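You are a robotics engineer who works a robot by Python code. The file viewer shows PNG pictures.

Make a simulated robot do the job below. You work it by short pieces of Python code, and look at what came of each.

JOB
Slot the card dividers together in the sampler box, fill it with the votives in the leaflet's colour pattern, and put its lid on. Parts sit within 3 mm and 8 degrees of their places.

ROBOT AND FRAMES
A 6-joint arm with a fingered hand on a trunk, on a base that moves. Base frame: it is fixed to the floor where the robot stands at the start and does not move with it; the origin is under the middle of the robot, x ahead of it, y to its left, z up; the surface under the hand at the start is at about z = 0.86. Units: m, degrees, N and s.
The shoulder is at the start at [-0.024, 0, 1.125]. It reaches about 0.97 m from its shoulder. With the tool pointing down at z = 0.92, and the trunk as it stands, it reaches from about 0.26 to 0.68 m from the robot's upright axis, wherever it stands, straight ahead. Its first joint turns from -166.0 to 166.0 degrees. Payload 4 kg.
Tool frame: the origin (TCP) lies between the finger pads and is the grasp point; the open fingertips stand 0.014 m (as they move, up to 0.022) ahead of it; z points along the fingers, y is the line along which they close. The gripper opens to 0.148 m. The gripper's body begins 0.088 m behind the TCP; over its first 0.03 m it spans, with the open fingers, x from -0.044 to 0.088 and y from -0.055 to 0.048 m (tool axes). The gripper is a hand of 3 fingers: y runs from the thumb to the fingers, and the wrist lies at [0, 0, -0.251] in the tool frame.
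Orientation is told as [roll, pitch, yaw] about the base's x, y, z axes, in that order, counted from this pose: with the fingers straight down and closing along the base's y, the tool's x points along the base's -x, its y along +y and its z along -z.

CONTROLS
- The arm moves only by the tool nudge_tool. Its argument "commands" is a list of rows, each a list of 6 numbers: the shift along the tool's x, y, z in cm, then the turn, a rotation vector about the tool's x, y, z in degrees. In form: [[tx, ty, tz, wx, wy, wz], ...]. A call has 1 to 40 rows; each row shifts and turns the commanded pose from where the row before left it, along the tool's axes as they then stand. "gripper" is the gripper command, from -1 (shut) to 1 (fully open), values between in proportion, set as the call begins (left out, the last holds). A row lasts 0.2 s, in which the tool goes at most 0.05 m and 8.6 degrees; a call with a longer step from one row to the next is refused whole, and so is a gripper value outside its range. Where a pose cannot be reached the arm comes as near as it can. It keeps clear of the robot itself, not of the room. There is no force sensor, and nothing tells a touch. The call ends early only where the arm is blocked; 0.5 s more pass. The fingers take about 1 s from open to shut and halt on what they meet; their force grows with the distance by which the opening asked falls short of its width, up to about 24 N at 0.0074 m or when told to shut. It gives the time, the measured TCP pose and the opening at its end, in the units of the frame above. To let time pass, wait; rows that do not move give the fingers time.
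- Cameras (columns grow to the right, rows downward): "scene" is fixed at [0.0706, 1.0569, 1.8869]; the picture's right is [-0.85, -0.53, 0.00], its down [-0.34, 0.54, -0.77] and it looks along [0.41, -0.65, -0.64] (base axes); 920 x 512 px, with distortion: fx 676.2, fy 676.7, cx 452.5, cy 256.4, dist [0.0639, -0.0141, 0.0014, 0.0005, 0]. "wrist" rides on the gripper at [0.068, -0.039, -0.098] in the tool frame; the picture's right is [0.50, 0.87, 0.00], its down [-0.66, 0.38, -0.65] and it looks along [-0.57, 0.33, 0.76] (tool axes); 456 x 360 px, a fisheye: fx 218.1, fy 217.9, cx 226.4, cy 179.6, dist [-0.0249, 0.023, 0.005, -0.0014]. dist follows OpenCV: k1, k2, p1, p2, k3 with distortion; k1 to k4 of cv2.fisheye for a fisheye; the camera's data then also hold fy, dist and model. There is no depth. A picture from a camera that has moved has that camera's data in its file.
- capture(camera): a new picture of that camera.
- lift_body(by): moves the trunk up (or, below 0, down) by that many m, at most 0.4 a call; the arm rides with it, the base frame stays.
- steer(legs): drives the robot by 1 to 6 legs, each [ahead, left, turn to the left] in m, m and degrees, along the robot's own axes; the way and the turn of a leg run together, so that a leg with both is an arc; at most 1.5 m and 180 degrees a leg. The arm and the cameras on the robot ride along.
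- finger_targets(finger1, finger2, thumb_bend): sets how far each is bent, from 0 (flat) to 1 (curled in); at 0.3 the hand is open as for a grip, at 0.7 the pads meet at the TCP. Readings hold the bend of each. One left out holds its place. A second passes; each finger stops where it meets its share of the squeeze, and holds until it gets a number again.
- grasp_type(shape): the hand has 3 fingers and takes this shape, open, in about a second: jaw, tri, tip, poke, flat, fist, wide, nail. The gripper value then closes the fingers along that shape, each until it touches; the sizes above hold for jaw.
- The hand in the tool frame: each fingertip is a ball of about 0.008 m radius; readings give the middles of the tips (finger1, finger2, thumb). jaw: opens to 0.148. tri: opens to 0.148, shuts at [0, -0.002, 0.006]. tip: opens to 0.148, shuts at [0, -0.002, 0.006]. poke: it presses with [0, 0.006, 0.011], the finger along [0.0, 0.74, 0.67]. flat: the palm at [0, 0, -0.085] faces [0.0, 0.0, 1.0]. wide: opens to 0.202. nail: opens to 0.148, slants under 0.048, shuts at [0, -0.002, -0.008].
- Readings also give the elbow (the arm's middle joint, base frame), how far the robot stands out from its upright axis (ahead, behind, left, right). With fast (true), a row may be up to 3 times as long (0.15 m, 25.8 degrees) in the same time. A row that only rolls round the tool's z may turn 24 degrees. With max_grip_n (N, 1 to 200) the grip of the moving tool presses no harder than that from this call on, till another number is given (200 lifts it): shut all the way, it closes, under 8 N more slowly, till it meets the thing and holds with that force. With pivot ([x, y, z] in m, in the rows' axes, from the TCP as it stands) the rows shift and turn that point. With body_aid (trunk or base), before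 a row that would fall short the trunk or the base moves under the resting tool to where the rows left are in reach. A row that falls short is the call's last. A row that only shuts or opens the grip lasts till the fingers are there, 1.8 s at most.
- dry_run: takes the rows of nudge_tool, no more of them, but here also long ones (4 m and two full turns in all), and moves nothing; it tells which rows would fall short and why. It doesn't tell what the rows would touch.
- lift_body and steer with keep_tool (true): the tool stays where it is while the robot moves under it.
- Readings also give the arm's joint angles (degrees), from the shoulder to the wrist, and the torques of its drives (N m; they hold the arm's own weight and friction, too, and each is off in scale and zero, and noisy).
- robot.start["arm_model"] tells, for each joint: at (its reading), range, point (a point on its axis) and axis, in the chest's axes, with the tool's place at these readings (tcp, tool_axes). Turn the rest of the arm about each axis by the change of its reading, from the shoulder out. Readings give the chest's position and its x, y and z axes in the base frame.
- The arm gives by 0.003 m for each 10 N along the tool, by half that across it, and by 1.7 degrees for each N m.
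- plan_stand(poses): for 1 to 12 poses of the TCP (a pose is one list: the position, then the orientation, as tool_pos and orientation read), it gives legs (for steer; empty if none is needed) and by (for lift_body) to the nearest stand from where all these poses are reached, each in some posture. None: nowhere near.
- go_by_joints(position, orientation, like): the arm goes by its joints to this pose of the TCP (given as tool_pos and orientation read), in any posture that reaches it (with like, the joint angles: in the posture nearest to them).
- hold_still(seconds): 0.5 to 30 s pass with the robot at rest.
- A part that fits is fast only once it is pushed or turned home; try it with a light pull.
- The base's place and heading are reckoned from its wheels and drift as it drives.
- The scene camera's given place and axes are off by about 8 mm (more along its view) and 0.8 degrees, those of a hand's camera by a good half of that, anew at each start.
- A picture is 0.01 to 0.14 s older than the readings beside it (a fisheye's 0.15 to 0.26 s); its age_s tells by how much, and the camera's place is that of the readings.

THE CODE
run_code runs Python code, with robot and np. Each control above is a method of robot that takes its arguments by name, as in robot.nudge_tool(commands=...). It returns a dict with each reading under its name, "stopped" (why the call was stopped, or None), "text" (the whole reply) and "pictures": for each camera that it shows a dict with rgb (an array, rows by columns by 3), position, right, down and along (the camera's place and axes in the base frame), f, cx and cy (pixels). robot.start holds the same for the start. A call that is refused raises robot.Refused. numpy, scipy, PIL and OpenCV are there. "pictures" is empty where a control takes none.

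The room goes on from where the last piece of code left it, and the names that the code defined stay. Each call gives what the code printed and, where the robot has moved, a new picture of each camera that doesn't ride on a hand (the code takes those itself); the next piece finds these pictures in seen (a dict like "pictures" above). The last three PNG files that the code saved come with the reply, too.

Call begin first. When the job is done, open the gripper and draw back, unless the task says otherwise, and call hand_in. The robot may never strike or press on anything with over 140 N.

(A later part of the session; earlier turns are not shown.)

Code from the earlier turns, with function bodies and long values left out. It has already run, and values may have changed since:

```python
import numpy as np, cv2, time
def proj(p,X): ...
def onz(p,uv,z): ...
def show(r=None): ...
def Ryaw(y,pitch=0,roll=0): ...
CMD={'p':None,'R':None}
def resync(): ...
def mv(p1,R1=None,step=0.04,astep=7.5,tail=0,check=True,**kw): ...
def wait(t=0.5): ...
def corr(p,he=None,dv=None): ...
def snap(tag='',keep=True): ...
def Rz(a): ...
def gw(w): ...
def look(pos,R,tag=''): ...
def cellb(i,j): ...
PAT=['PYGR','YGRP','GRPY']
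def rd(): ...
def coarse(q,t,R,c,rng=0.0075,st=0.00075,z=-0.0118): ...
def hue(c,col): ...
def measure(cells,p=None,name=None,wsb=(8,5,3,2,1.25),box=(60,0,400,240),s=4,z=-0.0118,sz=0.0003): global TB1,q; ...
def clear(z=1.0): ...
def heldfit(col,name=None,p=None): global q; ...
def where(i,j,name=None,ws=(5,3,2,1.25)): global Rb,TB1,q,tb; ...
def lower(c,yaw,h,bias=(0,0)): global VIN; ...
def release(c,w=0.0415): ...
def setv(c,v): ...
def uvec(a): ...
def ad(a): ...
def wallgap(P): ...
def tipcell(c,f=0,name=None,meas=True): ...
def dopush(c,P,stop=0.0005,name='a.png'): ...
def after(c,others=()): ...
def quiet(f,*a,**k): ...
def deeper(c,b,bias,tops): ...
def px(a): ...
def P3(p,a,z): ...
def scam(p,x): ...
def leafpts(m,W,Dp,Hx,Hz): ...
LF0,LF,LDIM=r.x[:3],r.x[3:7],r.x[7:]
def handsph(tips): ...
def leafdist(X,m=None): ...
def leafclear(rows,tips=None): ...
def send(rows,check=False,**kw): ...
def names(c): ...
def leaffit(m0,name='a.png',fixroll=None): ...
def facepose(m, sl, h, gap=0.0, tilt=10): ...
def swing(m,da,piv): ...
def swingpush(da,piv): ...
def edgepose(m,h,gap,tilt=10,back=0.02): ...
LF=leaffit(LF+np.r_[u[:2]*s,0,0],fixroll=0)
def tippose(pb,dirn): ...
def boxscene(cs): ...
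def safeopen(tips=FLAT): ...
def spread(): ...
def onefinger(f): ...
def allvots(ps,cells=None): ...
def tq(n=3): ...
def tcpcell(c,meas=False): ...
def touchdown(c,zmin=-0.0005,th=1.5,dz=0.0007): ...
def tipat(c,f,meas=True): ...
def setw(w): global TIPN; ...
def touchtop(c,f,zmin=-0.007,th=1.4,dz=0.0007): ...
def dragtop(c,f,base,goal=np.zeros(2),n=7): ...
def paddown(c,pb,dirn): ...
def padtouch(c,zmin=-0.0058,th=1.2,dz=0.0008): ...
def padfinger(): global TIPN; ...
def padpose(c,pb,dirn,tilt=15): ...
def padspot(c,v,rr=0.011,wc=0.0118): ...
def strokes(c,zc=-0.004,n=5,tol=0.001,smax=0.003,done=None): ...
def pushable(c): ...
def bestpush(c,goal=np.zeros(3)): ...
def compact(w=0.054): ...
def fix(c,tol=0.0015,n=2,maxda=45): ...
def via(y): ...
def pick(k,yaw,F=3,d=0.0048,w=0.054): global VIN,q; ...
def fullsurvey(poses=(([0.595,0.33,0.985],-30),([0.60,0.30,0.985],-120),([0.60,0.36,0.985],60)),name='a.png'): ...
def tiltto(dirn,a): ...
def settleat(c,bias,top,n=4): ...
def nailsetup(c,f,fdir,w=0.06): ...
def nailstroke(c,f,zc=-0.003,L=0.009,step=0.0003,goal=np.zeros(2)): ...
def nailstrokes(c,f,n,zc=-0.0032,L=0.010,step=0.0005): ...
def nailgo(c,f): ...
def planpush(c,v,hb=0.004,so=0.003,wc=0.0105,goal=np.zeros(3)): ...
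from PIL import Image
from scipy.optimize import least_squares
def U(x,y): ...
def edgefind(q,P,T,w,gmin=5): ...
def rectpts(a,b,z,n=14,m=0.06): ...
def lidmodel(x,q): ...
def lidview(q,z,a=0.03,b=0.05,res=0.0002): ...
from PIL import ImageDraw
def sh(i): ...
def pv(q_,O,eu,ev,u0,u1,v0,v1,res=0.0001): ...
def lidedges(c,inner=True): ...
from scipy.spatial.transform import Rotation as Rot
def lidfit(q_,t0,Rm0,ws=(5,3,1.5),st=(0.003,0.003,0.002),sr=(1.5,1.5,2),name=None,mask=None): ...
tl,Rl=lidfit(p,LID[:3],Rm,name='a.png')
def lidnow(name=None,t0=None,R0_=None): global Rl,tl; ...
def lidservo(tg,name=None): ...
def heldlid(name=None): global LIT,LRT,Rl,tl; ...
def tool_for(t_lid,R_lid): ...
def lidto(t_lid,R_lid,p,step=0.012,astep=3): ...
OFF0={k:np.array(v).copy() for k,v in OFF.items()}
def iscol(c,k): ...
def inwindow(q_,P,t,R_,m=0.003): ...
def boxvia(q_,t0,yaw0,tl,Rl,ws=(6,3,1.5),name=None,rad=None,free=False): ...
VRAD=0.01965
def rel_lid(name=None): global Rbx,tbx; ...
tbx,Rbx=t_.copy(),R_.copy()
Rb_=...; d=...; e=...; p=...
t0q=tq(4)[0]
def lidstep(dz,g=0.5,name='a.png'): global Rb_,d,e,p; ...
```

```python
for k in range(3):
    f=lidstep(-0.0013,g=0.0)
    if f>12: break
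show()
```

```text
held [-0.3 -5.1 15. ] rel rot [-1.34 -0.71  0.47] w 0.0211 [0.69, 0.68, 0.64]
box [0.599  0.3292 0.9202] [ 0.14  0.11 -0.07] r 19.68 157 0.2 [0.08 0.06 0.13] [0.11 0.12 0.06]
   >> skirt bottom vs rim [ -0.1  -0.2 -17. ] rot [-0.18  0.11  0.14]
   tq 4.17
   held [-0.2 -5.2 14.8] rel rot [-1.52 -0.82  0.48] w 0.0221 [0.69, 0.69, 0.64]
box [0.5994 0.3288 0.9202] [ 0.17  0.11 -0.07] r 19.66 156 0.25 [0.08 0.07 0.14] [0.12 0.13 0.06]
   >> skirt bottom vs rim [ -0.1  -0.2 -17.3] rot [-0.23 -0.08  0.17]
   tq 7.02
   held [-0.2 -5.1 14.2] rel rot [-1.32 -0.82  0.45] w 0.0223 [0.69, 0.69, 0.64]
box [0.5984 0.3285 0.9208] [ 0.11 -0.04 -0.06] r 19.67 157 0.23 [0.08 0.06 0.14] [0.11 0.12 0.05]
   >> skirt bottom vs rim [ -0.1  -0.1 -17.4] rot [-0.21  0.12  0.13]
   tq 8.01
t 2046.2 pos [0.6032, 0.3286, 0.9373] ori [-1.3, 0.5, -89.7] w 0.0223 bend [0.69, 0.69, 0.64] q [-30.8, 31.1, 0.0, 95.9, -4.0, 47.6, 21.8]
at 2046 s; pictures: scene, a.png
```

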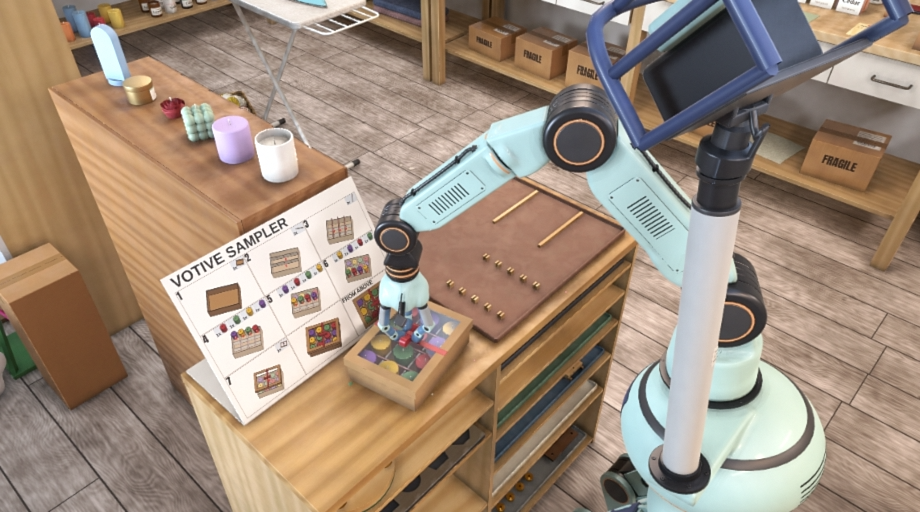

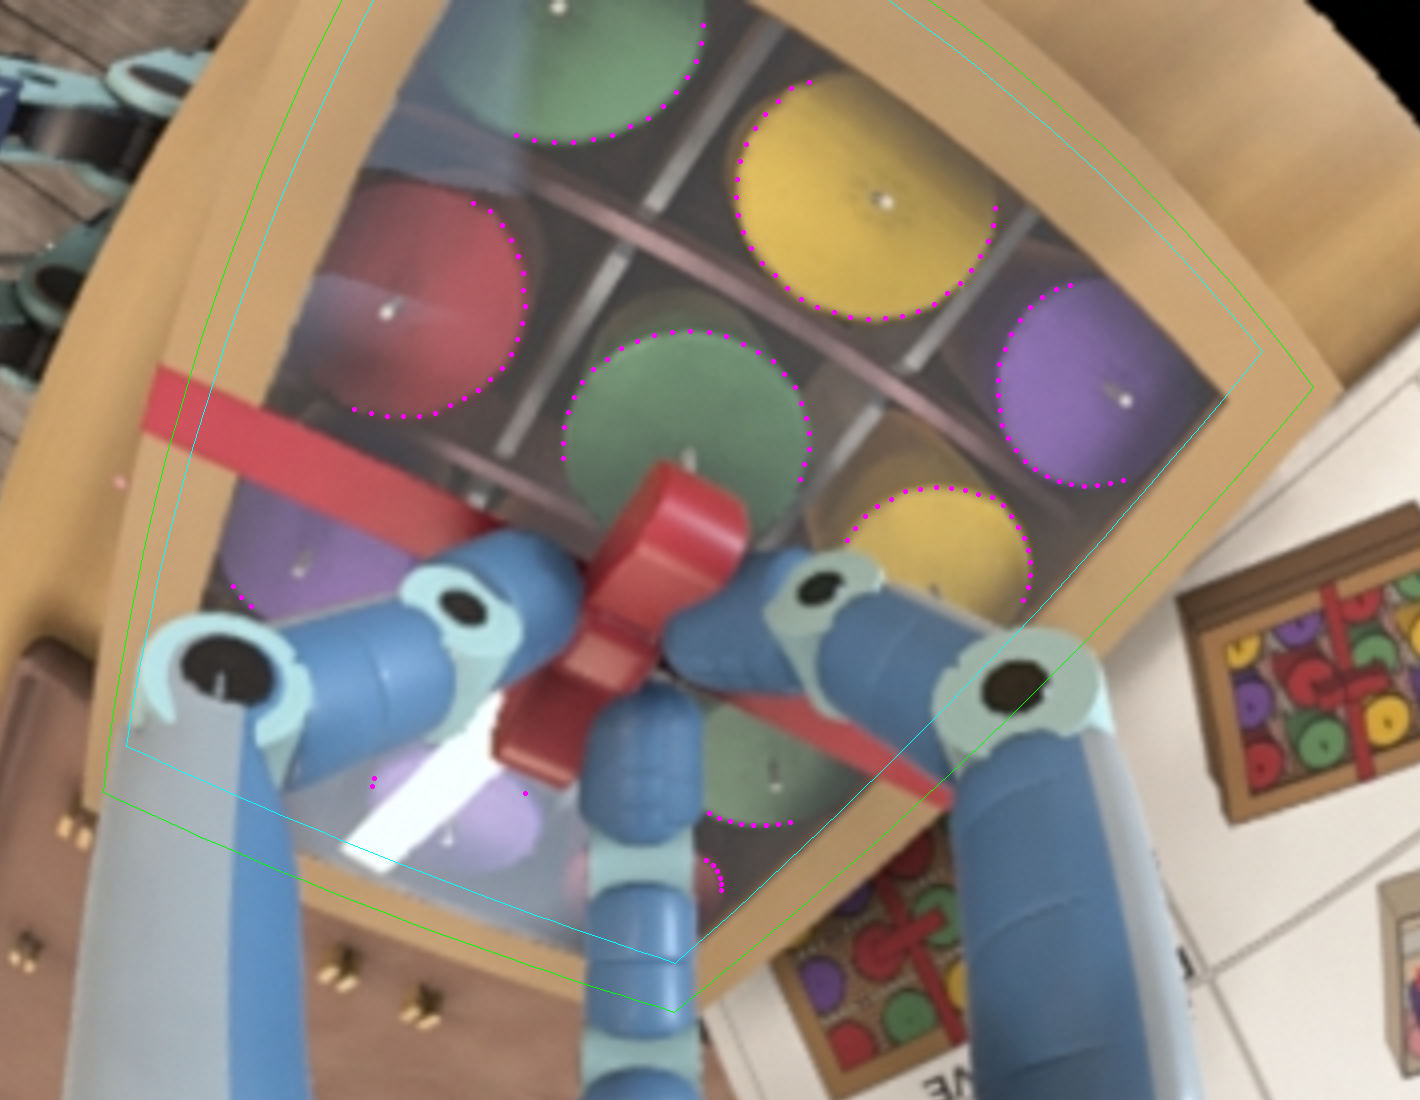

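```python
for k in range(2):
    f=lidstep(-0.0015,g=0.0)
for k in range(6):
    f=lidstep(0.0015,g=0.0)
    if f<2.5: break
show()
```

```text
held [-0.2 -5.2 14.1] rel rot [-1.3  -0.81  0.46] w 0.022 [0.69, 0.69, 0.63]
box [0.5984 0.3285 0.921 ] [ 0.19  0.17 -0.05] r 19.66 154 0.19 [0.07 0.06 0.17] [0.11 0.16 0.05]
   >> skirt bottom vs rim [ -0.1  -0.1 -17.7] rot [-0.2   0.1   0.11]
   tq 11.0
   held [-0.2 -5.3 13.9] rel rot [-1.3  -0.81  0.45] w 0.0222 [0.69, 0.69, 0.63]
box [0.5989 0.3292 0.9207] [ 0.15  0.11 -0.05] r 19.66 152 0.2 [0.07 0.06 0.17] [0.12 0.15 0.06]
   >> skirt bottom vs rim [ -0.1  -0.2 -17.8] rot [-0.19  0.03  0.13]
   tq 13.07
   held [-0.2 -5.2 14.1] rel rot [-1.32 -0.84  0.48] w 0.0222 [0.69, 0.69, 0.63]
box [0.599  0.3291 0.9208] [ 0.14  0.27 -0.06] r 19.66 156 0.23 [0.07 0.07 0.21] [0.13 0.21 0.06]
   >> skirt bottom vs rim [ -0.1  -0.1 -17.8] rot [-0.23  0.09  0.1 ]
   tq 9.78
   held [-0.2 -5.2 14.1] rel rot [-1.32 -0.8   0.47] w 0.0221 [0.69, 0.69, 0.63]
box [0.5989 0.3291 0.9207] [ 0.15  0.17 -0.09] r 19.66 155 0.24 [0.08 0.07 0.18] [0.12 0.18 0.06]
   >> skirt bottom vs rim [ -0.1  -0.1 -17.6] rot [-0.2   0.11  0.14]
   tq 7.59
   held [-0.1 -5.2 14.2] rel rot [-1.38 -0.82  0.47] w 0.0221 [0.69, 0.69, 0.63]
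box [0.5985 0.3289 0.9212] [0.02 0.03 0.04] r 19.69 159 0.2 [0.07 0.05 0.12] [0.1  0.1  0.05]
   >> skirt bottom vs rim [ -0.2  -0.3 -17.3] rot [-0.26  0.07  0.07]
   tq 5.24
   held [-0.2 -5.2 14.3] rel rot [-1.45 -0.81  0.48] w 0.0221 [0.69, 0.69, 0.63]
box [0.5984 0.329  0.9213] [0.1  0.04 0.03] r 19.69 156 0.21 [0.08 0.05 0.12] [0.11 0.11 0.05]
   >> skirt bottom vs rim [ -0.2  -0.2 -17.2] rot [-0.27 -0.    0.07]
   tq 4.06
   held [-0.2 -5.1 14.5] rel rot [-1.41 -0.75  0.49] w 0.0216 [0.69, 0.69, 0.63]
box [0.5984 0.3291 0.9209] [-0.01 -0.03 -0.02] r 19.68 154 0.22 [0.08 0.06 0.12] [0.11 0.11 0.06]
   >> skirt bottom vs rim [ -0.2  -0.3 -17.1] rot [-0.29  0.08  0.05]
   tq 1.44
t 2059.4 pos [0.6039, 0.3299, 0.9374] ori [-1.3, 0.4, -89.6] w 0.0216 bend [0.69, 0.69, 0.63] q [-30.9, 30.9, 0.0, 96.0, -4.1, 47.7, 21.8]
at 2059 s; pictures: scene, a.png
```

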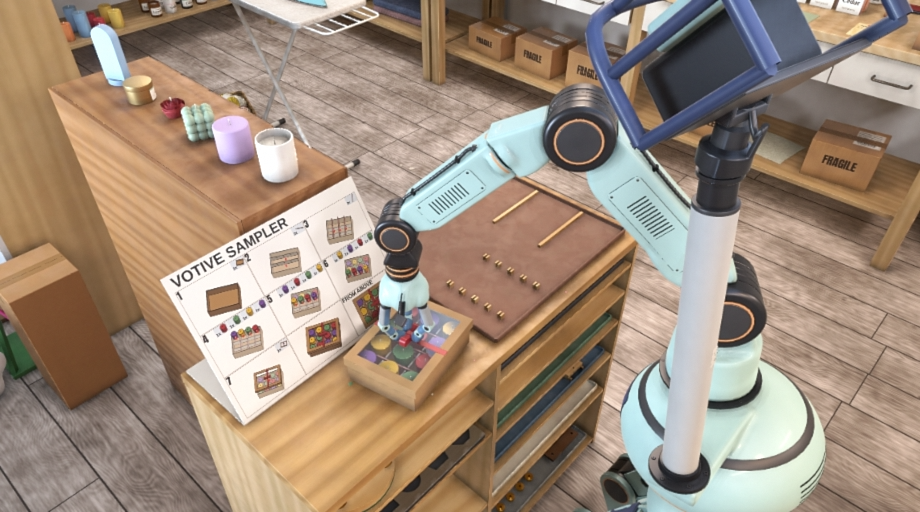

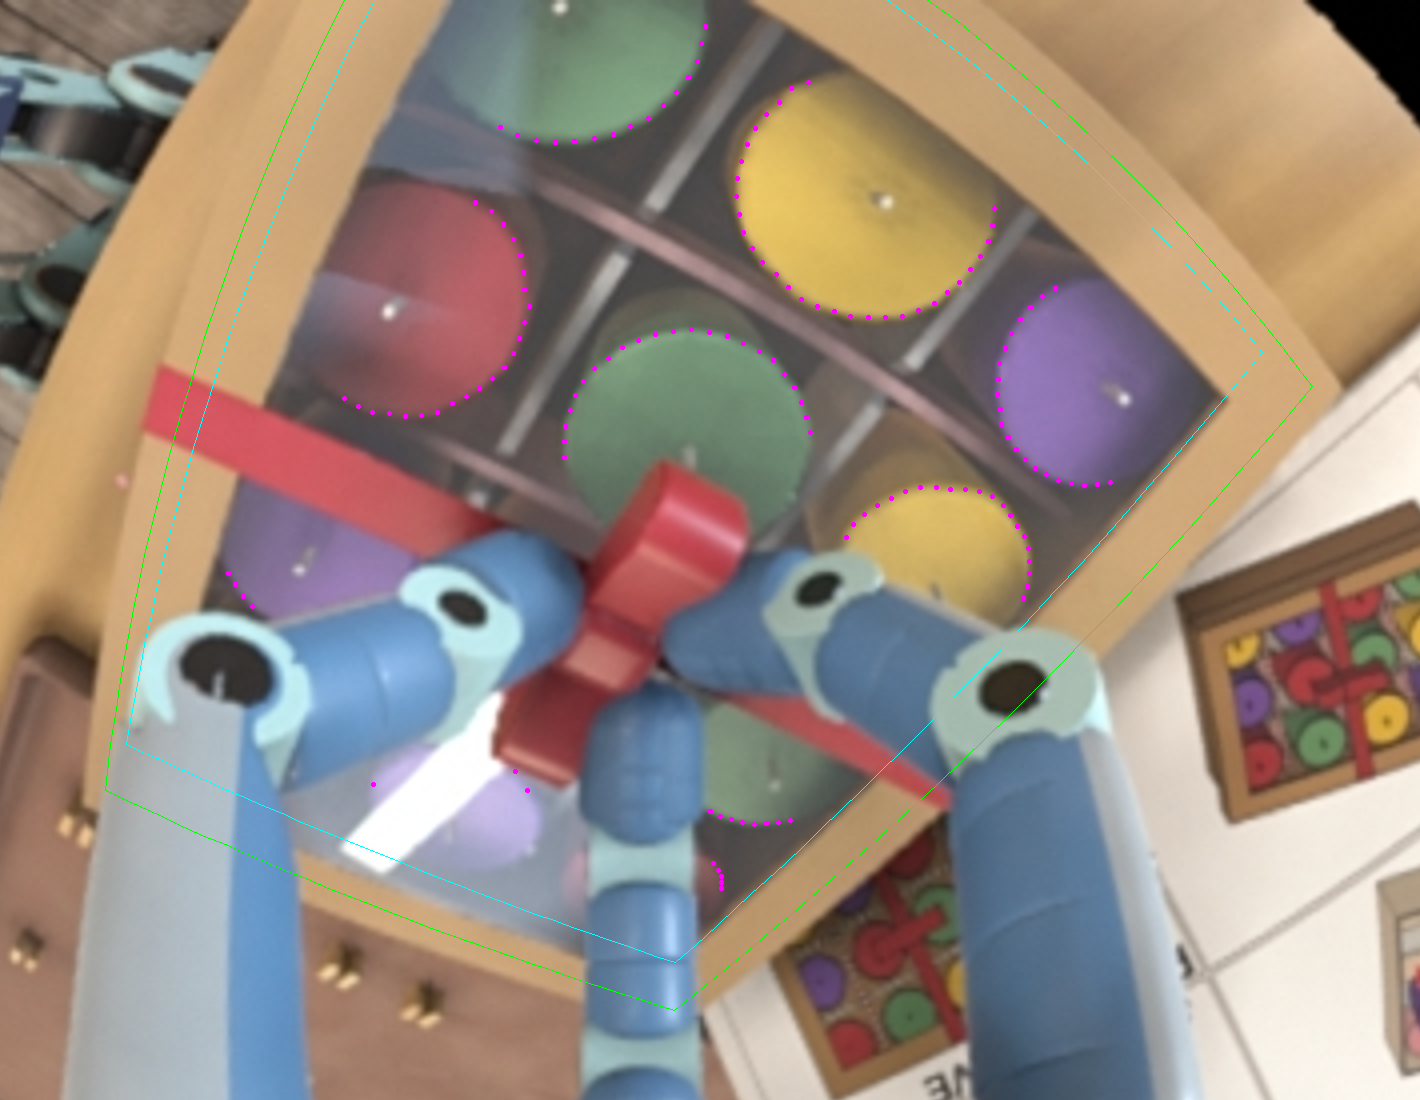

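```python
def free_lid(name=None):
    global tl,Rl,tbx,Rbx
    wait(); p=corr(snap('L')); tl,Rl=lidfit(p,tl,Rl,ws=(5,3,1.5))
    tbx,Rbx=boxvia(p,tbx,np.degrees(np.arctan2(Rbx[1,0],Rbx[0,0])),tl,Rl,name=name,ws=(4,2.5,1.5))
    Rb_=Rz(np.degrees(np.arctan2(Rbx[1,0],Rbx[0,0])))
    print('   >> lid top vs rim',(Rb_.T@(tl-tbx)*1000).round(1),'rot',Rot.from_matrix(Rb_.T@Rl).as_euler('xyz',degrees=True).round(2))
    return p
send([[0]*6]*4,gripper=gw(0.027)); p=free_lid(); show()
mv(CMD['p']+[0,0,0.002],step=0.002)
send([[0]*6]*4,gripper=gw(0.04)); p=free_lid(); show()
mv(CMD['p']+[0,0,0.045],step=0.008); p=free_lid('a.png'); show()
```

```text
lid [0.5978 0.329  0.9237] [-0.32 -0.02 -0.01] 92 0.15 [0.11 0.08 0.12] [0.08 0.17 0.06]
box [0.5981 0.3291 0.9208] [ 0.1   0.05 -0.05] r 19.63 157 0.22 [0.08 0.06 0.12] [0.11 0.11 0.06]
   >> lid top vs rim [-0.4 -0.1  2.9] rot [-0.32 -0.02  0.04]
t 2061.6 pos [0.604, 0.3298, 0.9372] ori [-1.3, 0.4, -89.6] w 0.0267 bend [0.67, 0.67, 0.62] q [-30.8, 31.0, 0.0, 96.0, -4.1, 47.7, 21.8]
lid [0.5977 0.3285 0.923 ] [-0.29  0.03 -0.2 ] 85 0.13 [0.11 0.08 0.11] [0.07 0.16 0.07]
box [0.5982 0.3287 0.92  ] [-0.01 -0.09 -0.05] r 19.65 147 0.22 [0.09 0.06 0.16] [0.11 0.15 0.07]
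   >> lid top vs rim [-0.5 -0.1  3.1] rot [-0.29  0.03 -0.15]
t 2064.1 pos [0.604, 0.329, 0.939] ori [-1.3, 0.4, -89.6] w 0.0421 bend [0.59, 0.59, 0.58] q [-30.9, 30.8, 0.0, 96.0, -4.1, 47.8, 21.8]
lid [0.5961 0.3282 0.9234] [-0.4  -0.33 -0.21] 98 0.11 [0.14 0.07 0.18] [0.09 0.28 0.06]
box [0.5971 0.3284 0.9207] [-0.22  0.09  0.15] r 19.58 212 0.23 [0.08 0.07 0.17] [0.15 0.15 0.06]
   >> lid top vs rim [-1.  -0.1  2.7] rot [-0.4  -0.33 -0.36]
t 2066.2 pos [0.603, 0.3272, 0.9849] ori [-1.3, 0.4, -89.6] w 0.0421 bend [0.59, 0.59, 0.58] q [-31.2, 26.9, 0.0, 94.1, -3.8, 53.6, 21.6]
at 2066 s; pictures: scene, a.png
```

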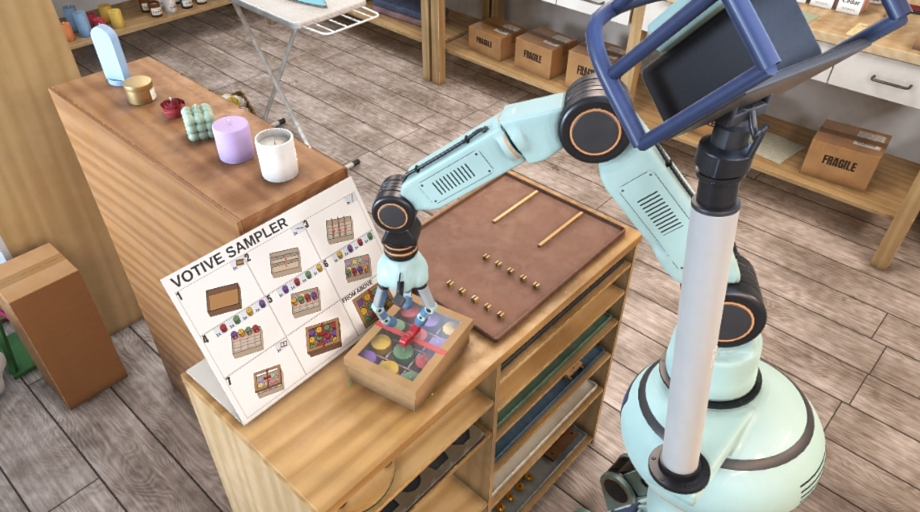

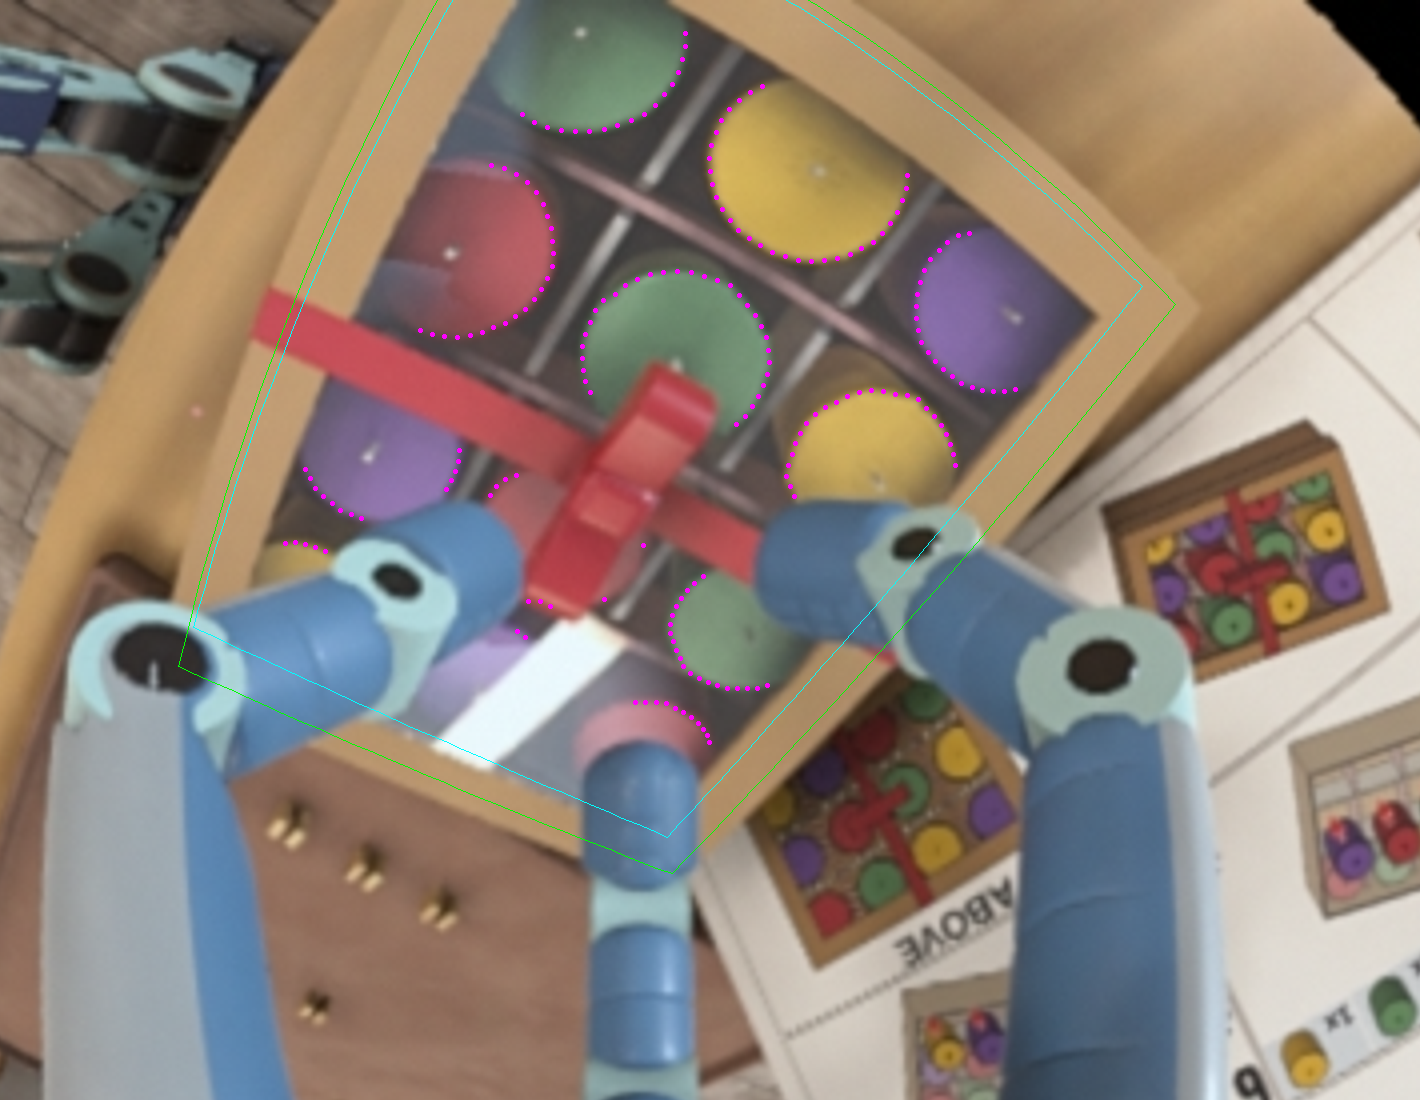

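```python
resync()
mv([0.585,0.33,1.0],Ryaw(-30),step=0.02)
spread()
FV=[]
for pos,yaw in (([0.595,0.33,0.99],-30),([0.6,0.3,0.99],-120),([0.6,0.36,0.99],60)):
    FV.append(corr(look(pos,Ryaw(yaw),'F')))
def votthru(q_,tl,Rl):
    # each votive's own offset, in the lid's frame
    an=np.radians(np.arange(0,360,6.)); C=np.c_[np.cos(an),np.sin(an),0*an]; Tn=np.c_[-np.sin(an),np.cos(an),0*an]
    R_=Rz(np.degrees(np.arctan2(Rl[1,0],Rl[0,0]))); out={}
    for k in sorted(OFF0):
        v=np.r_[OFF0[k][:2]].copy(); c0=np.array(cellb(*k)); ok=True
        for w in (4,2):
            def pts(v): return (c0+np.r_[v,-0.0152]+C*VRAD)@R_.T+tl
            P=pts(v); K=inwindow(q_,P,tl,Rl); e=np.full((len(P),2),np.nan); n=np.zeros((len(P),2))
            if K.sum()<8: ok=False;break
            e[K],n[K]=edgefind(q_,P[K],Tn[K]@R_.T,w,gmin=6); K&=np.isfinite(e[:,0]); uc=proj(q_,P.mean(0)[None])[0]
            for i in np.where(K)[0]:
                s=np.sign((e[i]-uc)@n[i]); ci,co=[q_['_g'][int(round(np.clip(e[i,1]+a*s*n[i,1],0,359))),int(round(np.clip(e[i,0]+a*s*n[i,0],0,455)))] for a in (-2.5,2.5)]
                if not iscol(ci,PAT[k[0]][k[1]]) or co.sum()>ci.sum()*0.88: K[i]=False
            if K.sum()<12: ok=False;break
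            so=least_squares(lambda v:((proj(q_,pts(v)[K])-e[K])*n[K]).sum(1)/0.3,v,loss='cauchy',x_scale=1e-3); v=so.x
        if ok: out[k]=(v,K.sum())
    return out
RES={}
for q_ in FV:
    t_,R_=lidfit(q_,tl,Rl); o=votthru(q_,t_,R_)
    for k in o: RES.setdefault(k,[]).append(o[k])
for k in sorted(OFF0):
    if k in RES:
        m=np.average([a for a,n in RES[k]],axis=0,weights=[n for a,n in RES[k]])
        print(k,PAT[k[0]][k[1]],'now vs lid',(m*1000).round(1),'|%.1f|'%(np.hypot(*m)*1000),'before vs box',(OFF0[k][:2]*1000).round(1),[int(n) for a,n in RES[k]])
    else: print(k,'not measured')
ims=[np.array(Image.fromarray(x['rgb'][0:240,60:400]).resize((850,600),Image.BICUBIC)) for x in FV]
Image.fromarray(np.vstack([np.hstack(ims[:2]),np.hstack([ims[2],ims[2]*0])])).save('a.png')
```

```text
lid [0.5969 0.328  0.9245] [-0.12  0.05 -0.22] 141 0.17 [0.06 0.13 0.08] [0.13 0.08 0.05]
lid [0.5972 0.3286 0.9232] [-0.17 -0.16 -0.14] 99 0.11 [0.08 0.19 0.11] [0.1  0.11 0.05]
lid [0.5968 0.3282 0.9238] [ 0.1  -0.13 -0.09] 88 0.13 [0.09 0.21 0.11] [0.12 0.15 0.06]
(0, 0) P now vs lid [1.5 0.5] |1.6| before vs box [ 0.9 -0.3] [36, 20, 33]
(0, 1) Y now vs lid [1.7 2.5] |3.0| before vs box [0.7 1.3] [42, 43, 28]
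(0, 2) G now vs lid [2. 2.] |2.8| before vs box [0.7 1. ] [34, 26, 34]
(0, 3) R now vs lid [1.6 1.3] |2.0| before vs box [0.7 0.6] [33, 17]
(1, 0) Y now vs lid [0.7 0.2] |0.8| before vs box [-0.  -0.4] [49, 25, 54]
(1, 1) G now vs lid [0.1 0.4] |0.4| before vs box [-0.6 -0.7] [30, 47, 34]
(1, 2) R now vs lid [0.3 0.6] |0.6| before vs box [-0.5 -0.1] [31, 33, 49]
(1, 3) P now vs lid [2.  1.8] |2.7| before vs box [1.  1.1] [49, 41, 21]
(2, 0) G now vs lid [-0.7  0.3] |0.8| before vs box [-1.2 -0.3] [27, 15, 33]
(2, 1) R now vs lid [-1.5  0.3] |1.5| before vs box [-1.7 -0.5] [27, 31, 27]
(2, 2) P now vs lid [2.1 1.3] |2.5| before vs box [1.4 0.5] [18, 29, 34]
(2, 3) Y now vs lid [-0.3 -0.1] |0.3| before vs box [-1.  -0.9] [28, 34, 19]
at 2080 s; pictures: scene, a.png
```

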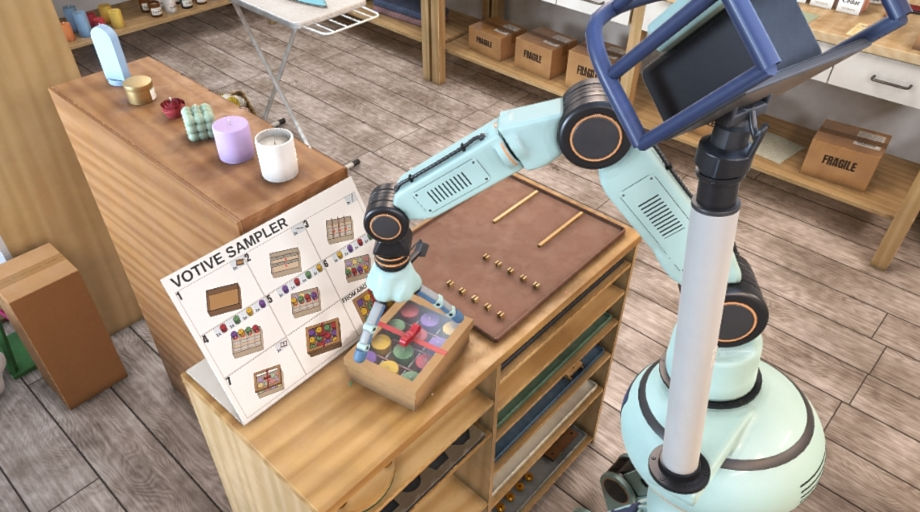

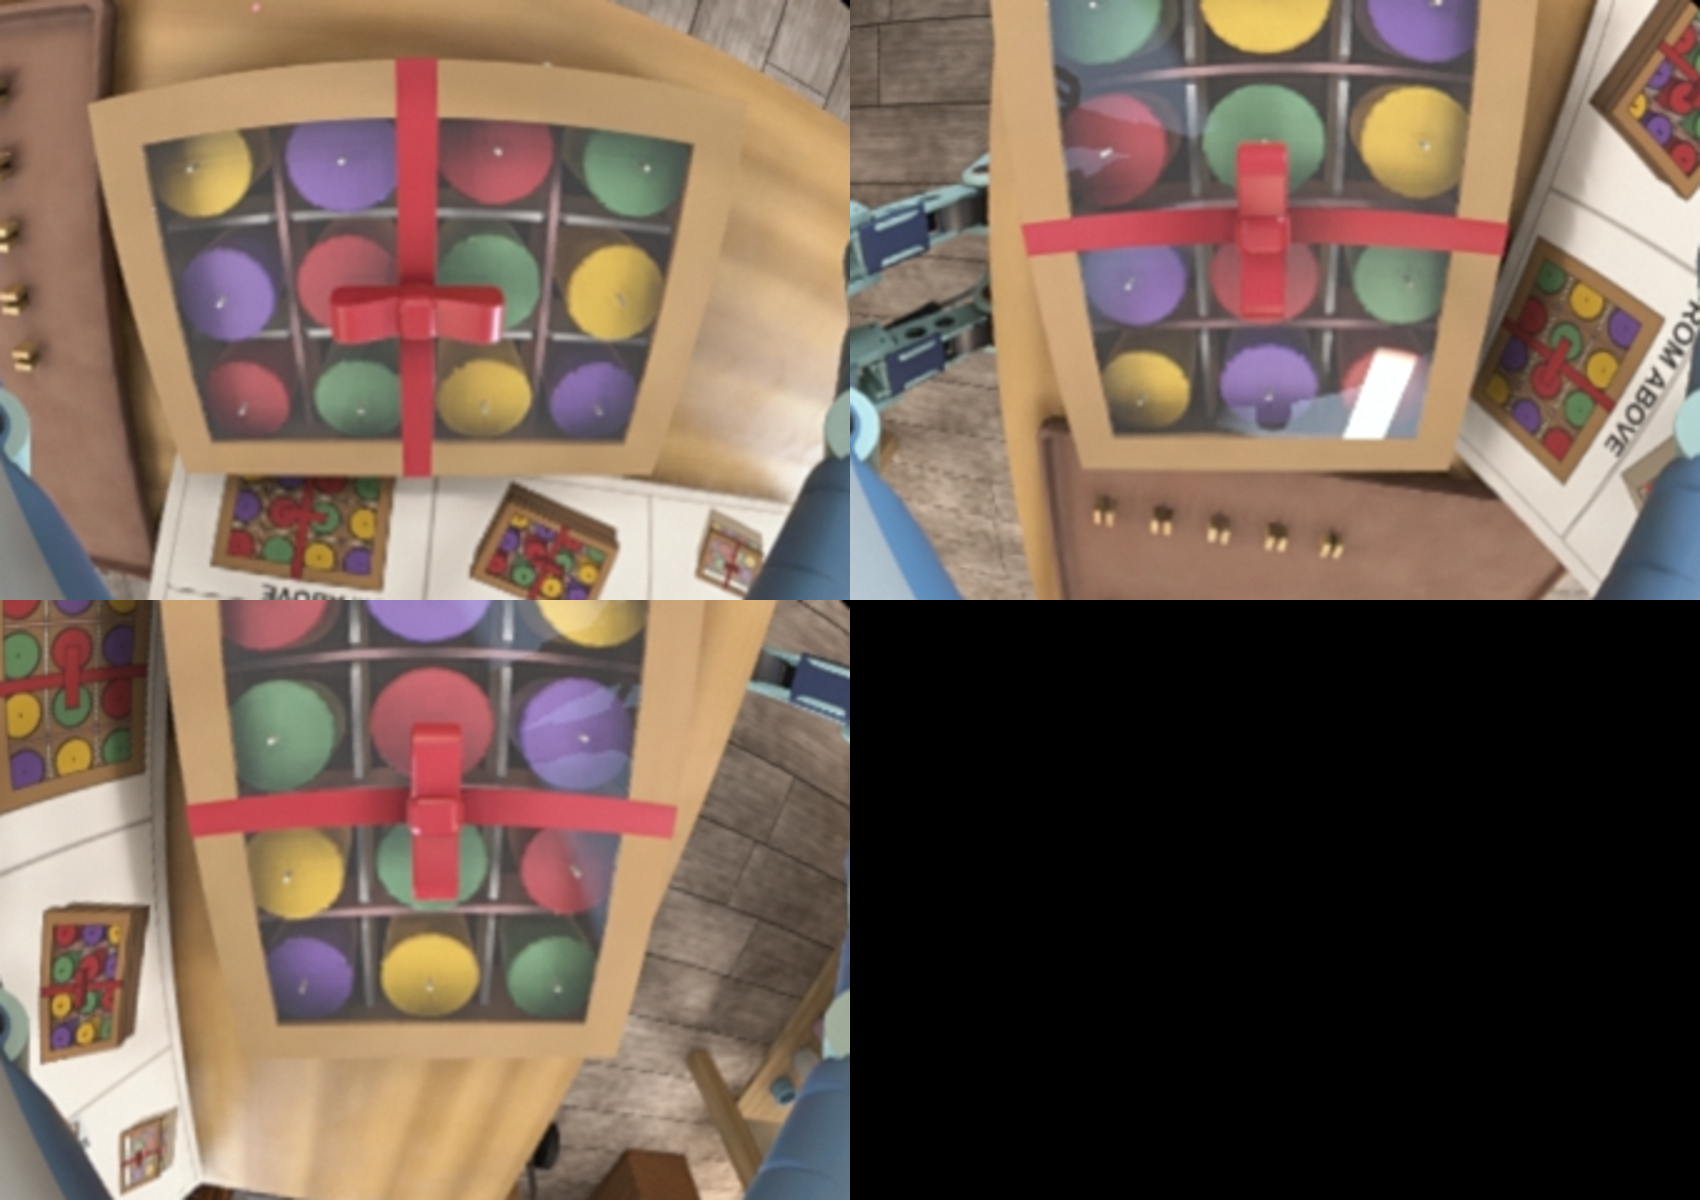

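```python
mv([0.58,0.33,1.0],Ryaw(-30),step=0.02)
SV=[corr(look([0.49,0.33,0.975],Ryaw(-30),'F'))]
SV.append(corr(look([0.50,0.42,0.975],Ryaw(-70),'F')))
SV.append(corr(look([0.585,0.45,0.975],Ryaw(-120),'F')))
ims=[]
for q_ in SV:
    t_,R_=lidfit(q_,np.array([0.597,0.3283,0.9238]),np.eye(3),sr=(0.2,0.2,1))
    t2,R2=boxvia(q_,t_+[0.0008,0.0008,-0.003],0,t_,R_)
    S=3; I=Image.fromarray(q_['rgb']).resize((456*S,360*S),Image.BICUBIC); dr=ImageDraw.Draw(I)
    c=q_['position']-t2
    Pp,Tt,Ss=rectpts(0.0763,0.1013,0.859-0.9207,n=24,m=0.08)
    for k,vis in enumerate([c[0]>0.11,c[1]>0.13,c[0]<-0.11,c[1]<-0.13]):
        if not vis: continue
        Rb2=Rz(np.degrees(np.arctan2(R2[1,0],R2[0,0])))
        P=Pp[Ss==k]@Rb2.T+t2; e_,n_=edgefind(q_,P,Tt[Ss==k]@Rb2.T,3,gmin=3); K=np.isfinite(e_[:,0])
        X=np.array([onz(q_,u,P[0,2]) for u in e_[K]]); L=(X-t2)@Rb2
        ax=0 if k in(0,2) else 1
        print('   side',k,'foot of wall, from votive-derived centre',round(float(np.median(L[:,ax]))*1000,1),'sd',round(float(np.std(L[:,ax]))*1000,1),K.sum())
        for z in (e_[K]+0.5)*S: dr.ellipse([z[0]-2,z[1]-2,z[0]+2,z[1]+2],fill=(255,0,255))
    ims.append(np.array(I.crop((240,200,1140,850))))
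Image.fromarray(np.vstack([np.hstack(ims[:2]),np.hstack([ims[2],ims[2]*0])])).save('a.png')
```

```text
Traceback (most recent call last):
  File "code190", line 1, in <module>
    mv([0.58,0.33,1.0],Ryaw(-30),step=0.02)
    ~~^^^^^^^^^^^^^^^^^^^^^^^^^^^^^^^^^^^^^
  File "code22", line 17, in mv
    for i in range(0,len(rows),40): r=send(rows[i:i+40],check,**kw)
                                      ~~~~^^^^^^^^^^^^^^^^^^^^^^^^^
  File "code118", line 28, in send
    return _send(rows,check,**kw)
  File "code22", line 11, in send
    e=err(CMD['p'],CMD['R']); RES.append(np.r_[CMD['p'],e[0],e[1]])
                              ^^^^^^^^^^
AttributeError: 'dict' object has no attribute 'append'
at 2083 s; pictures: scene
```

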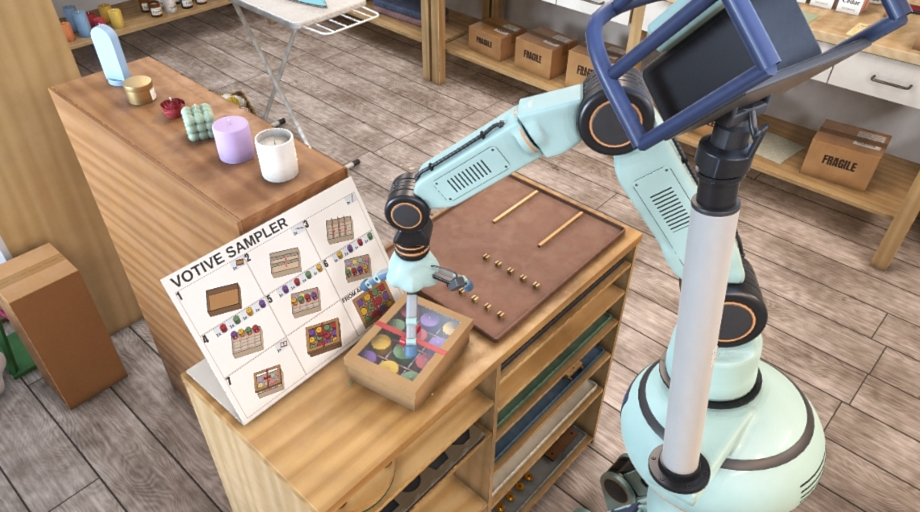

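```python
VRES=RES; RES=[]
wait(); resync(); show()
SV=[corr(look([0.49,0.33,0.975],Ryaw(-30),'F'))]
SV.append(corr(look([0.50,0.42,0.975],Ryaw(-70),'F')))
SV.append(corr(look([0.585,0.45,0.975],Ryaw(-120),'F')))
ims=[]
for q_ in SV:
    t_,R_=lidfit(q_,np.array([0.597,0.3283,0.9238]),np.eye(3),sr=(0.2,0.2,1))
    t2,R2=boxvia(q_,t_+[0.0008,0.0008,-0.003],0,t_,R_)
    S_=3; I_=Image.fromarray(q_['rgb']).resize((456*S_,360*S_),Image.BICUBIC); dr=ImageDraw.Draw(I_)
    c_=q_['position']-t2
    Pp,Tt,Ss=rectpts(0.0763,0.1013,0.859-0.9207,n=24,m=0.08)
    for k,vis in enumerate([c_[0]>0.11,c_[1]>0.13,c_[0]<-0.11,c_[1]<-0.13]):
        if not vis: continue
        Rb2=Rz(np.degrees(np.arctan2(R2[1,0],R2[0,0])))
        P_=Pp[Ss==k]@Rb2.T+t2; e_,n_=edgefind(q_,P_,Tt[Ss==k]@Rb2.T,3,gmin=3); K_=np.isfinite(e_[:,0])
        if K_.sum()<3: continue
        X_=np.array([onz(q_,u,P_[0,2]) for u in e_[K_]]); L_=(X_-t2)@Rb2
        ax=0 if k in(0,2) else 1
        print('   side',k,'foot of wall, from votive-derived centre',round(float(np.median(L_[:,ax]))*1000,1),'sd',round(float(np.std(L_[:,ax]))*1000,1),K_.sum())
        for z in (e_[K_]+0.5)*S_: dr.ellipse([z[0]-2,z[1]-2,z[0]+2,z[1]+2],fill=(255,0,255))
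    ims.append(np.array(I_.crop((240,200,1140,850))))
Image.fromarray(np.vstack([np.hstack(ims[:2]),np.hstack([ims[2],ims[2]*0])])).save('a.png')
```

```text
t 2083.8 pos [0.5818, 0.3337, 1.0016] ori [0.0, 0.1, -30.1] w 0.1782 bend [0.03, 0.04, 0.0] q [-32.9, 22.6, 0.0, 99.0, -5.1, 52.2, -35.3]
lid [0.5971 0.3286 0.9243] [-0.17  0.2  -0.19] 146 0.07 [0.1  0.1  0.08] [0.09 0.05 0.07]
box [0.5991 0.3291 0.9208] [ 0.07 -0.13  0.07] r 19.64 283 0.18 [0.26 0.11 0.25] [0.11 0.1  0.12]
   side 2 foot of wall, from votive-derived centre -61.7 sd 49.5 16
lid [0.5971 0.3282 0.9236] [-0.17  0.07 -0.25] 135 0.12 [0.17 0.13 0.19] [0.08 0.08 0.07]
box [0.5982 0.3282 0.9209] [ 0.19 -0.16 -0.04] r 19.55 261 0.17 [0.24 0.19 0.24] [0.11 0.1  0.11]
Traceback (most recent call last):
  File "code191", line 20, in <module>
    print('   side',k,'foot of wall, from votive-derived centre',round(float(np.median(L_[:,ax]))*1000,1),'sd',round(float(np.std(L_[:,ax]))*1000,1),K_.sum())
                                                                                       ~~^^^^^^
IndexError: index 1 is out of bounds for axis 1 with size 1
at 2090 s; pictures: scene
```

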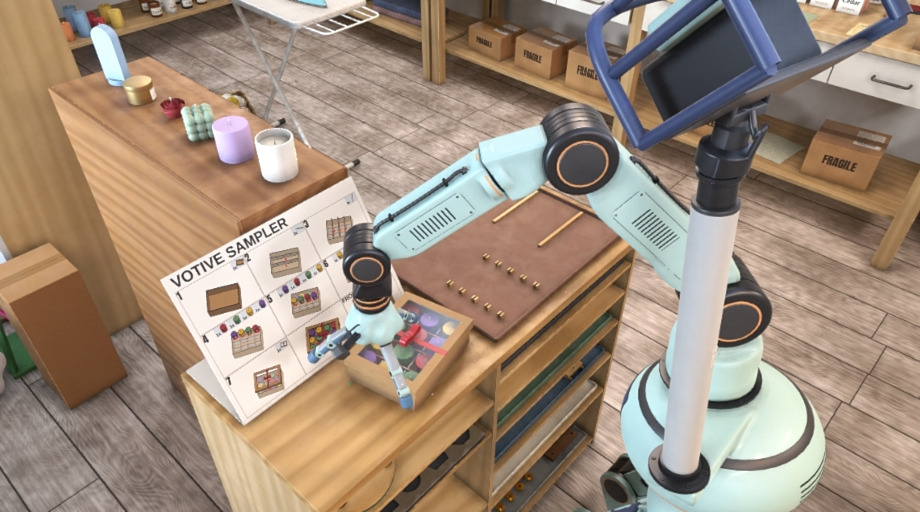

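```python
ims=[]
for q_ in SV:
    t_,R_=lidfit(q_,np.array([0.597,0.3283,0.9238]),np.eye(3),sr=(0.2,0.2,1))
    t2,R2=boxvia(q_,t_+[0.0008,0.0008,-0.003],0,t_,R_)
    S_=3; I_=Image.fromarray(q_['rgb']).resize((456*S_,360*S_),Image.BICUBIC); dr=ImageDraw.Draw(I_)
    c_=q_['position']-t2
    Pp,Tt,Ss=rectpts(0.0763,0.1013,0.859-0.9207,n=24,m=0.08)
    for k,vis in enumerate([c_[0]>0.11,c_[1]>0.13,c_[0]<-0.11,c_[1]<-0.13]):
        if not vis: continue
        Rb2=Rz(np.degrees(np.arctan2(R2[1,0],R2[0,0])))
        P_=Pp[Ss==k]@Rb2.T+t2; e_,n_=edgefind(q_,P_,Tt[Ss==k]@Rb2.T,3,gmin=3); K_=np.isfinite(e_[:,0])
        if K_.sum()<3: continue
        X_=np.array([np.ravel(onz(q_,u,P_[0,2])) for u in e_[K_]]); L_=(X_-t2)@Rb2
        ax=0 if k in(0,2) else 1
        print('   side',k,'foot of wall, from votive-derived centre',round(float(np.median(L_[:,ax]))*1000,1),'sd',round(float(np.std(L_[:,ax]))*1000,1),K_.sum())
        for z in (e_[K_]+0.5)*S_: dr.ellipse([z[0]-2,z[1]-2,z[0]+2,z[1]+2],fill=(255,0,255))
    ims.append(np.array(I_.crop((240,200,1140,850))))
Image.fromarray(np.vstack([np.hstack(ims[:2]),np.hstack([ims[2],ims[2]*0])])).save('a.png')
```

```text
lid [0.5971 0.3286 0.9243] [-0.17  0.2  -0.19] 146 0.07 [0.1  0.1  0.08] [0.09 0.05 0.07]
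box [0.5991 0.3291 0.9208] [ 0.07 -0.13  0.07] r 19.64 283 0.18 [0.26 0.11 0.25] [0.11 0.1  0.12]
   side 2 foot of wall, from votive-derived centre -77.5 sd 1.7 16
lid [0.5971 0.3282 0.9236] [-0.17  0.07 -0.25] 135 0.12 [0.17 0.13 0.19] [0.08 0.08 0.07]
box [0.5982 0.3282 0.9209] [ 0.19 -0.16 -0.04] r 19.55 261 0.17 [0.24 0.19 0.24] [0.11 0.1  0.11]
   side 1 foot of wall, from votive-derived centre 101.2 sd 0.1 24
   side 2 foot of wall, from votive-derived centre -76.6 sd 2.8 10
lid [0.5972 0.3289 0.924 ] [ 0.02 -0.01 -0.11] 137 0.15 [0.08 0.14 0.11] [0.05 0.1  0.05]
box [0.5978 0.3285 0.9209] [0.23 0.03 0.04] r 19.32 187 0.18 [0.09 0.64 0.61] [0.17 0.14 0.07]
   side 1 foot of wall, from votive-derived centre 100.9 sd 0.2 23
at 2090 s; pictures: a.png
```

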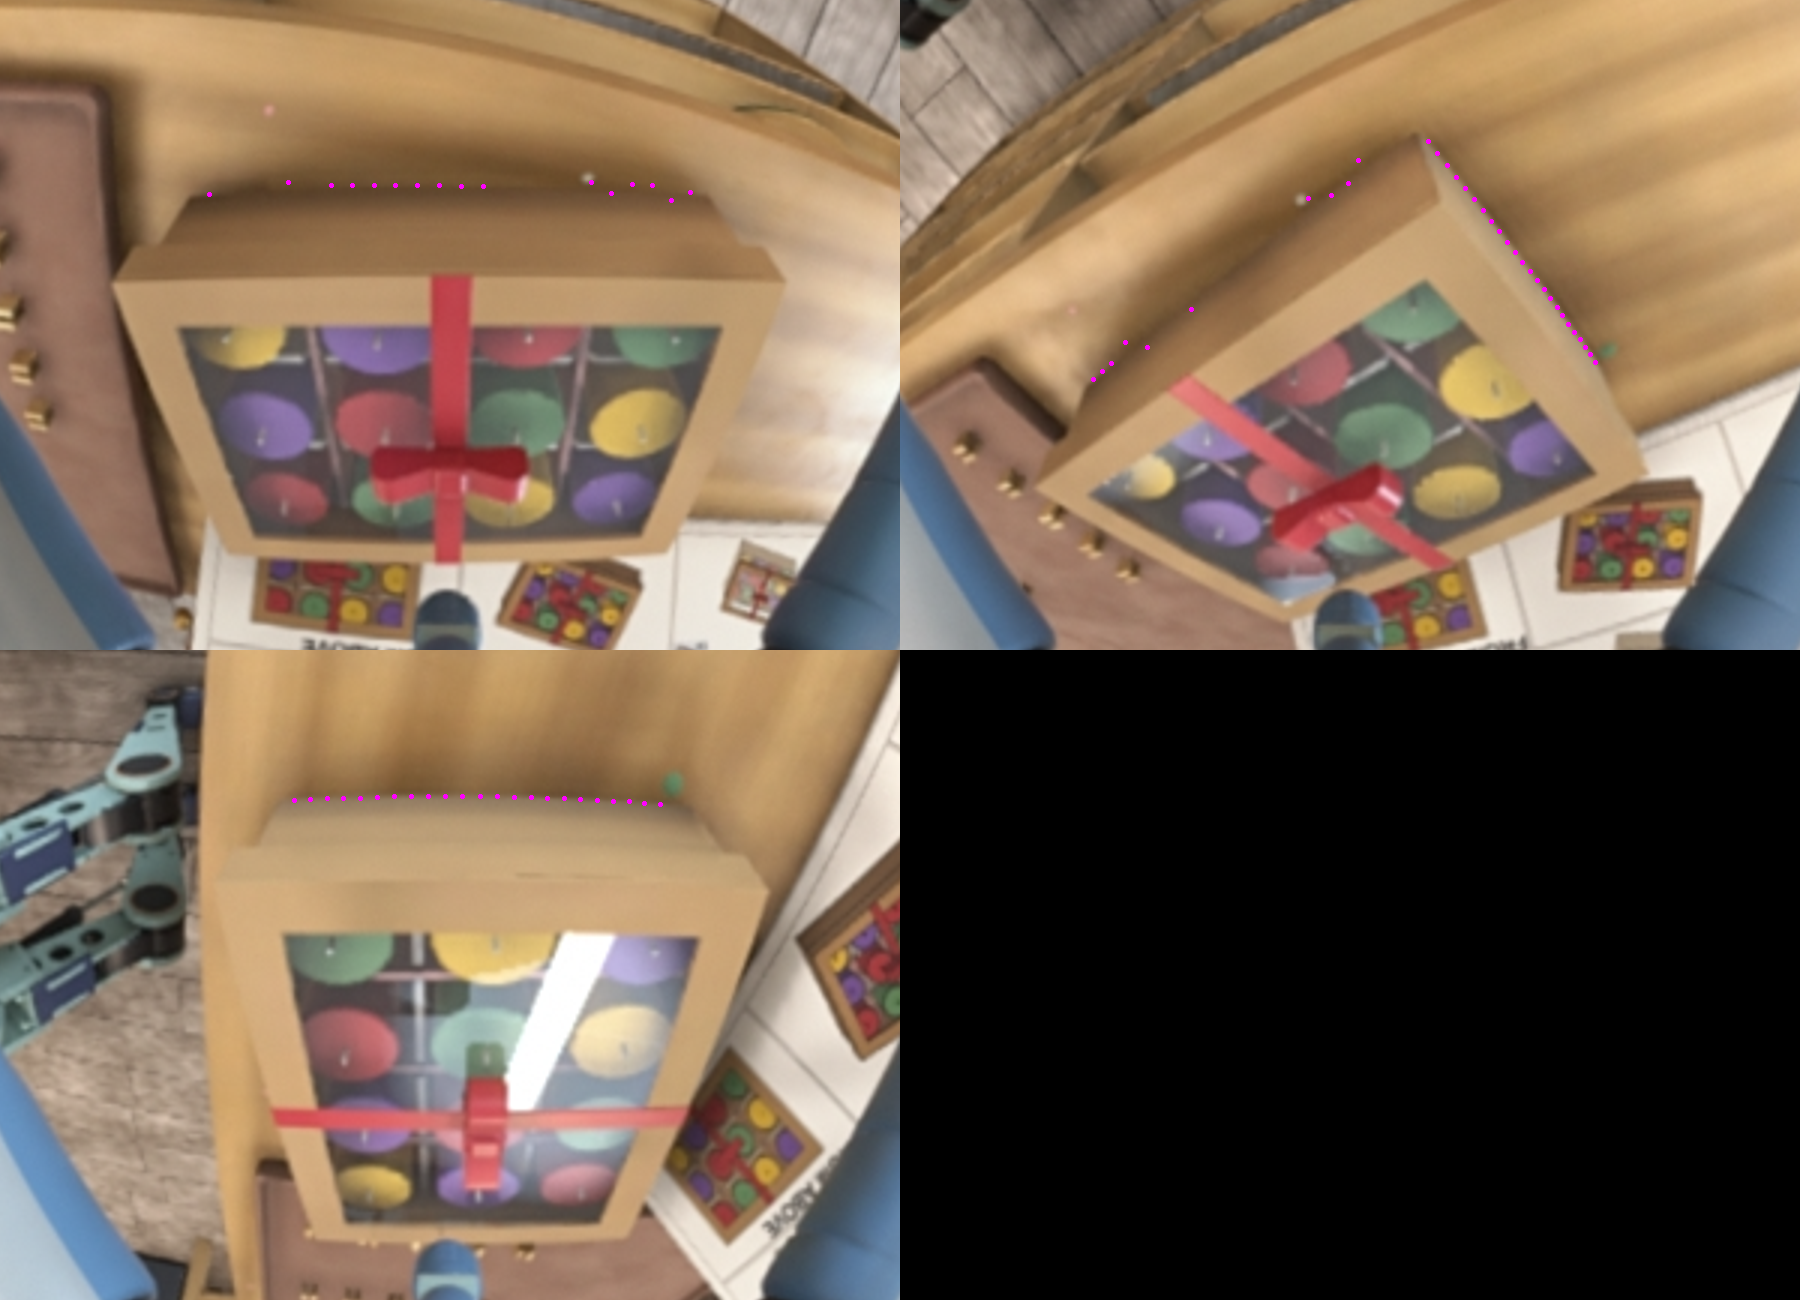

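```python
mv([0.53,0.42,1.05],Ryaw(-90),step=0.03)
mv([0.47,0.20,1.10],Ryaw(-60),step=0.03)
mv([0.44,0.06,1.10],Ryaw(-60),step=0.03)
r_=robot.grasp_type(shape='jaw'); r_=robot.nudge_tool(commands=[[0]*6]*3,gripper=1); print(r_['tool_pos'],r_['gripper_width'],r_['stopped'])
robot.hold_still(seconds=2)
try:
    print(leaffit(LF,fixroll=0), 'start', LF0)
except Exception as ex: print('leaffit',ex)
a_=robot.start['pictures']['scene']['rgb']; b_=robot.capture(camera='scene')['pictures']['scene']['rgb']
Image.fromarray(np.vstack([a_,b_])).resize((1380,1536),Image.BICUBIC).save('b.png')
```

```text
[0.4391, 0.0596, 1.1007] 0.1479 None
leaflet [  0.7725   0.613  -10.8017   0.    ] BR [0.693 0.194 0.859] centre off [4. 2. 0.] turn 1.2
[  0.7725   0.613  -10.8017   0.    ] start [  0.7735   0.612  -12.0454]
at 2099 s; pictures: scene, a.png, b.png
```

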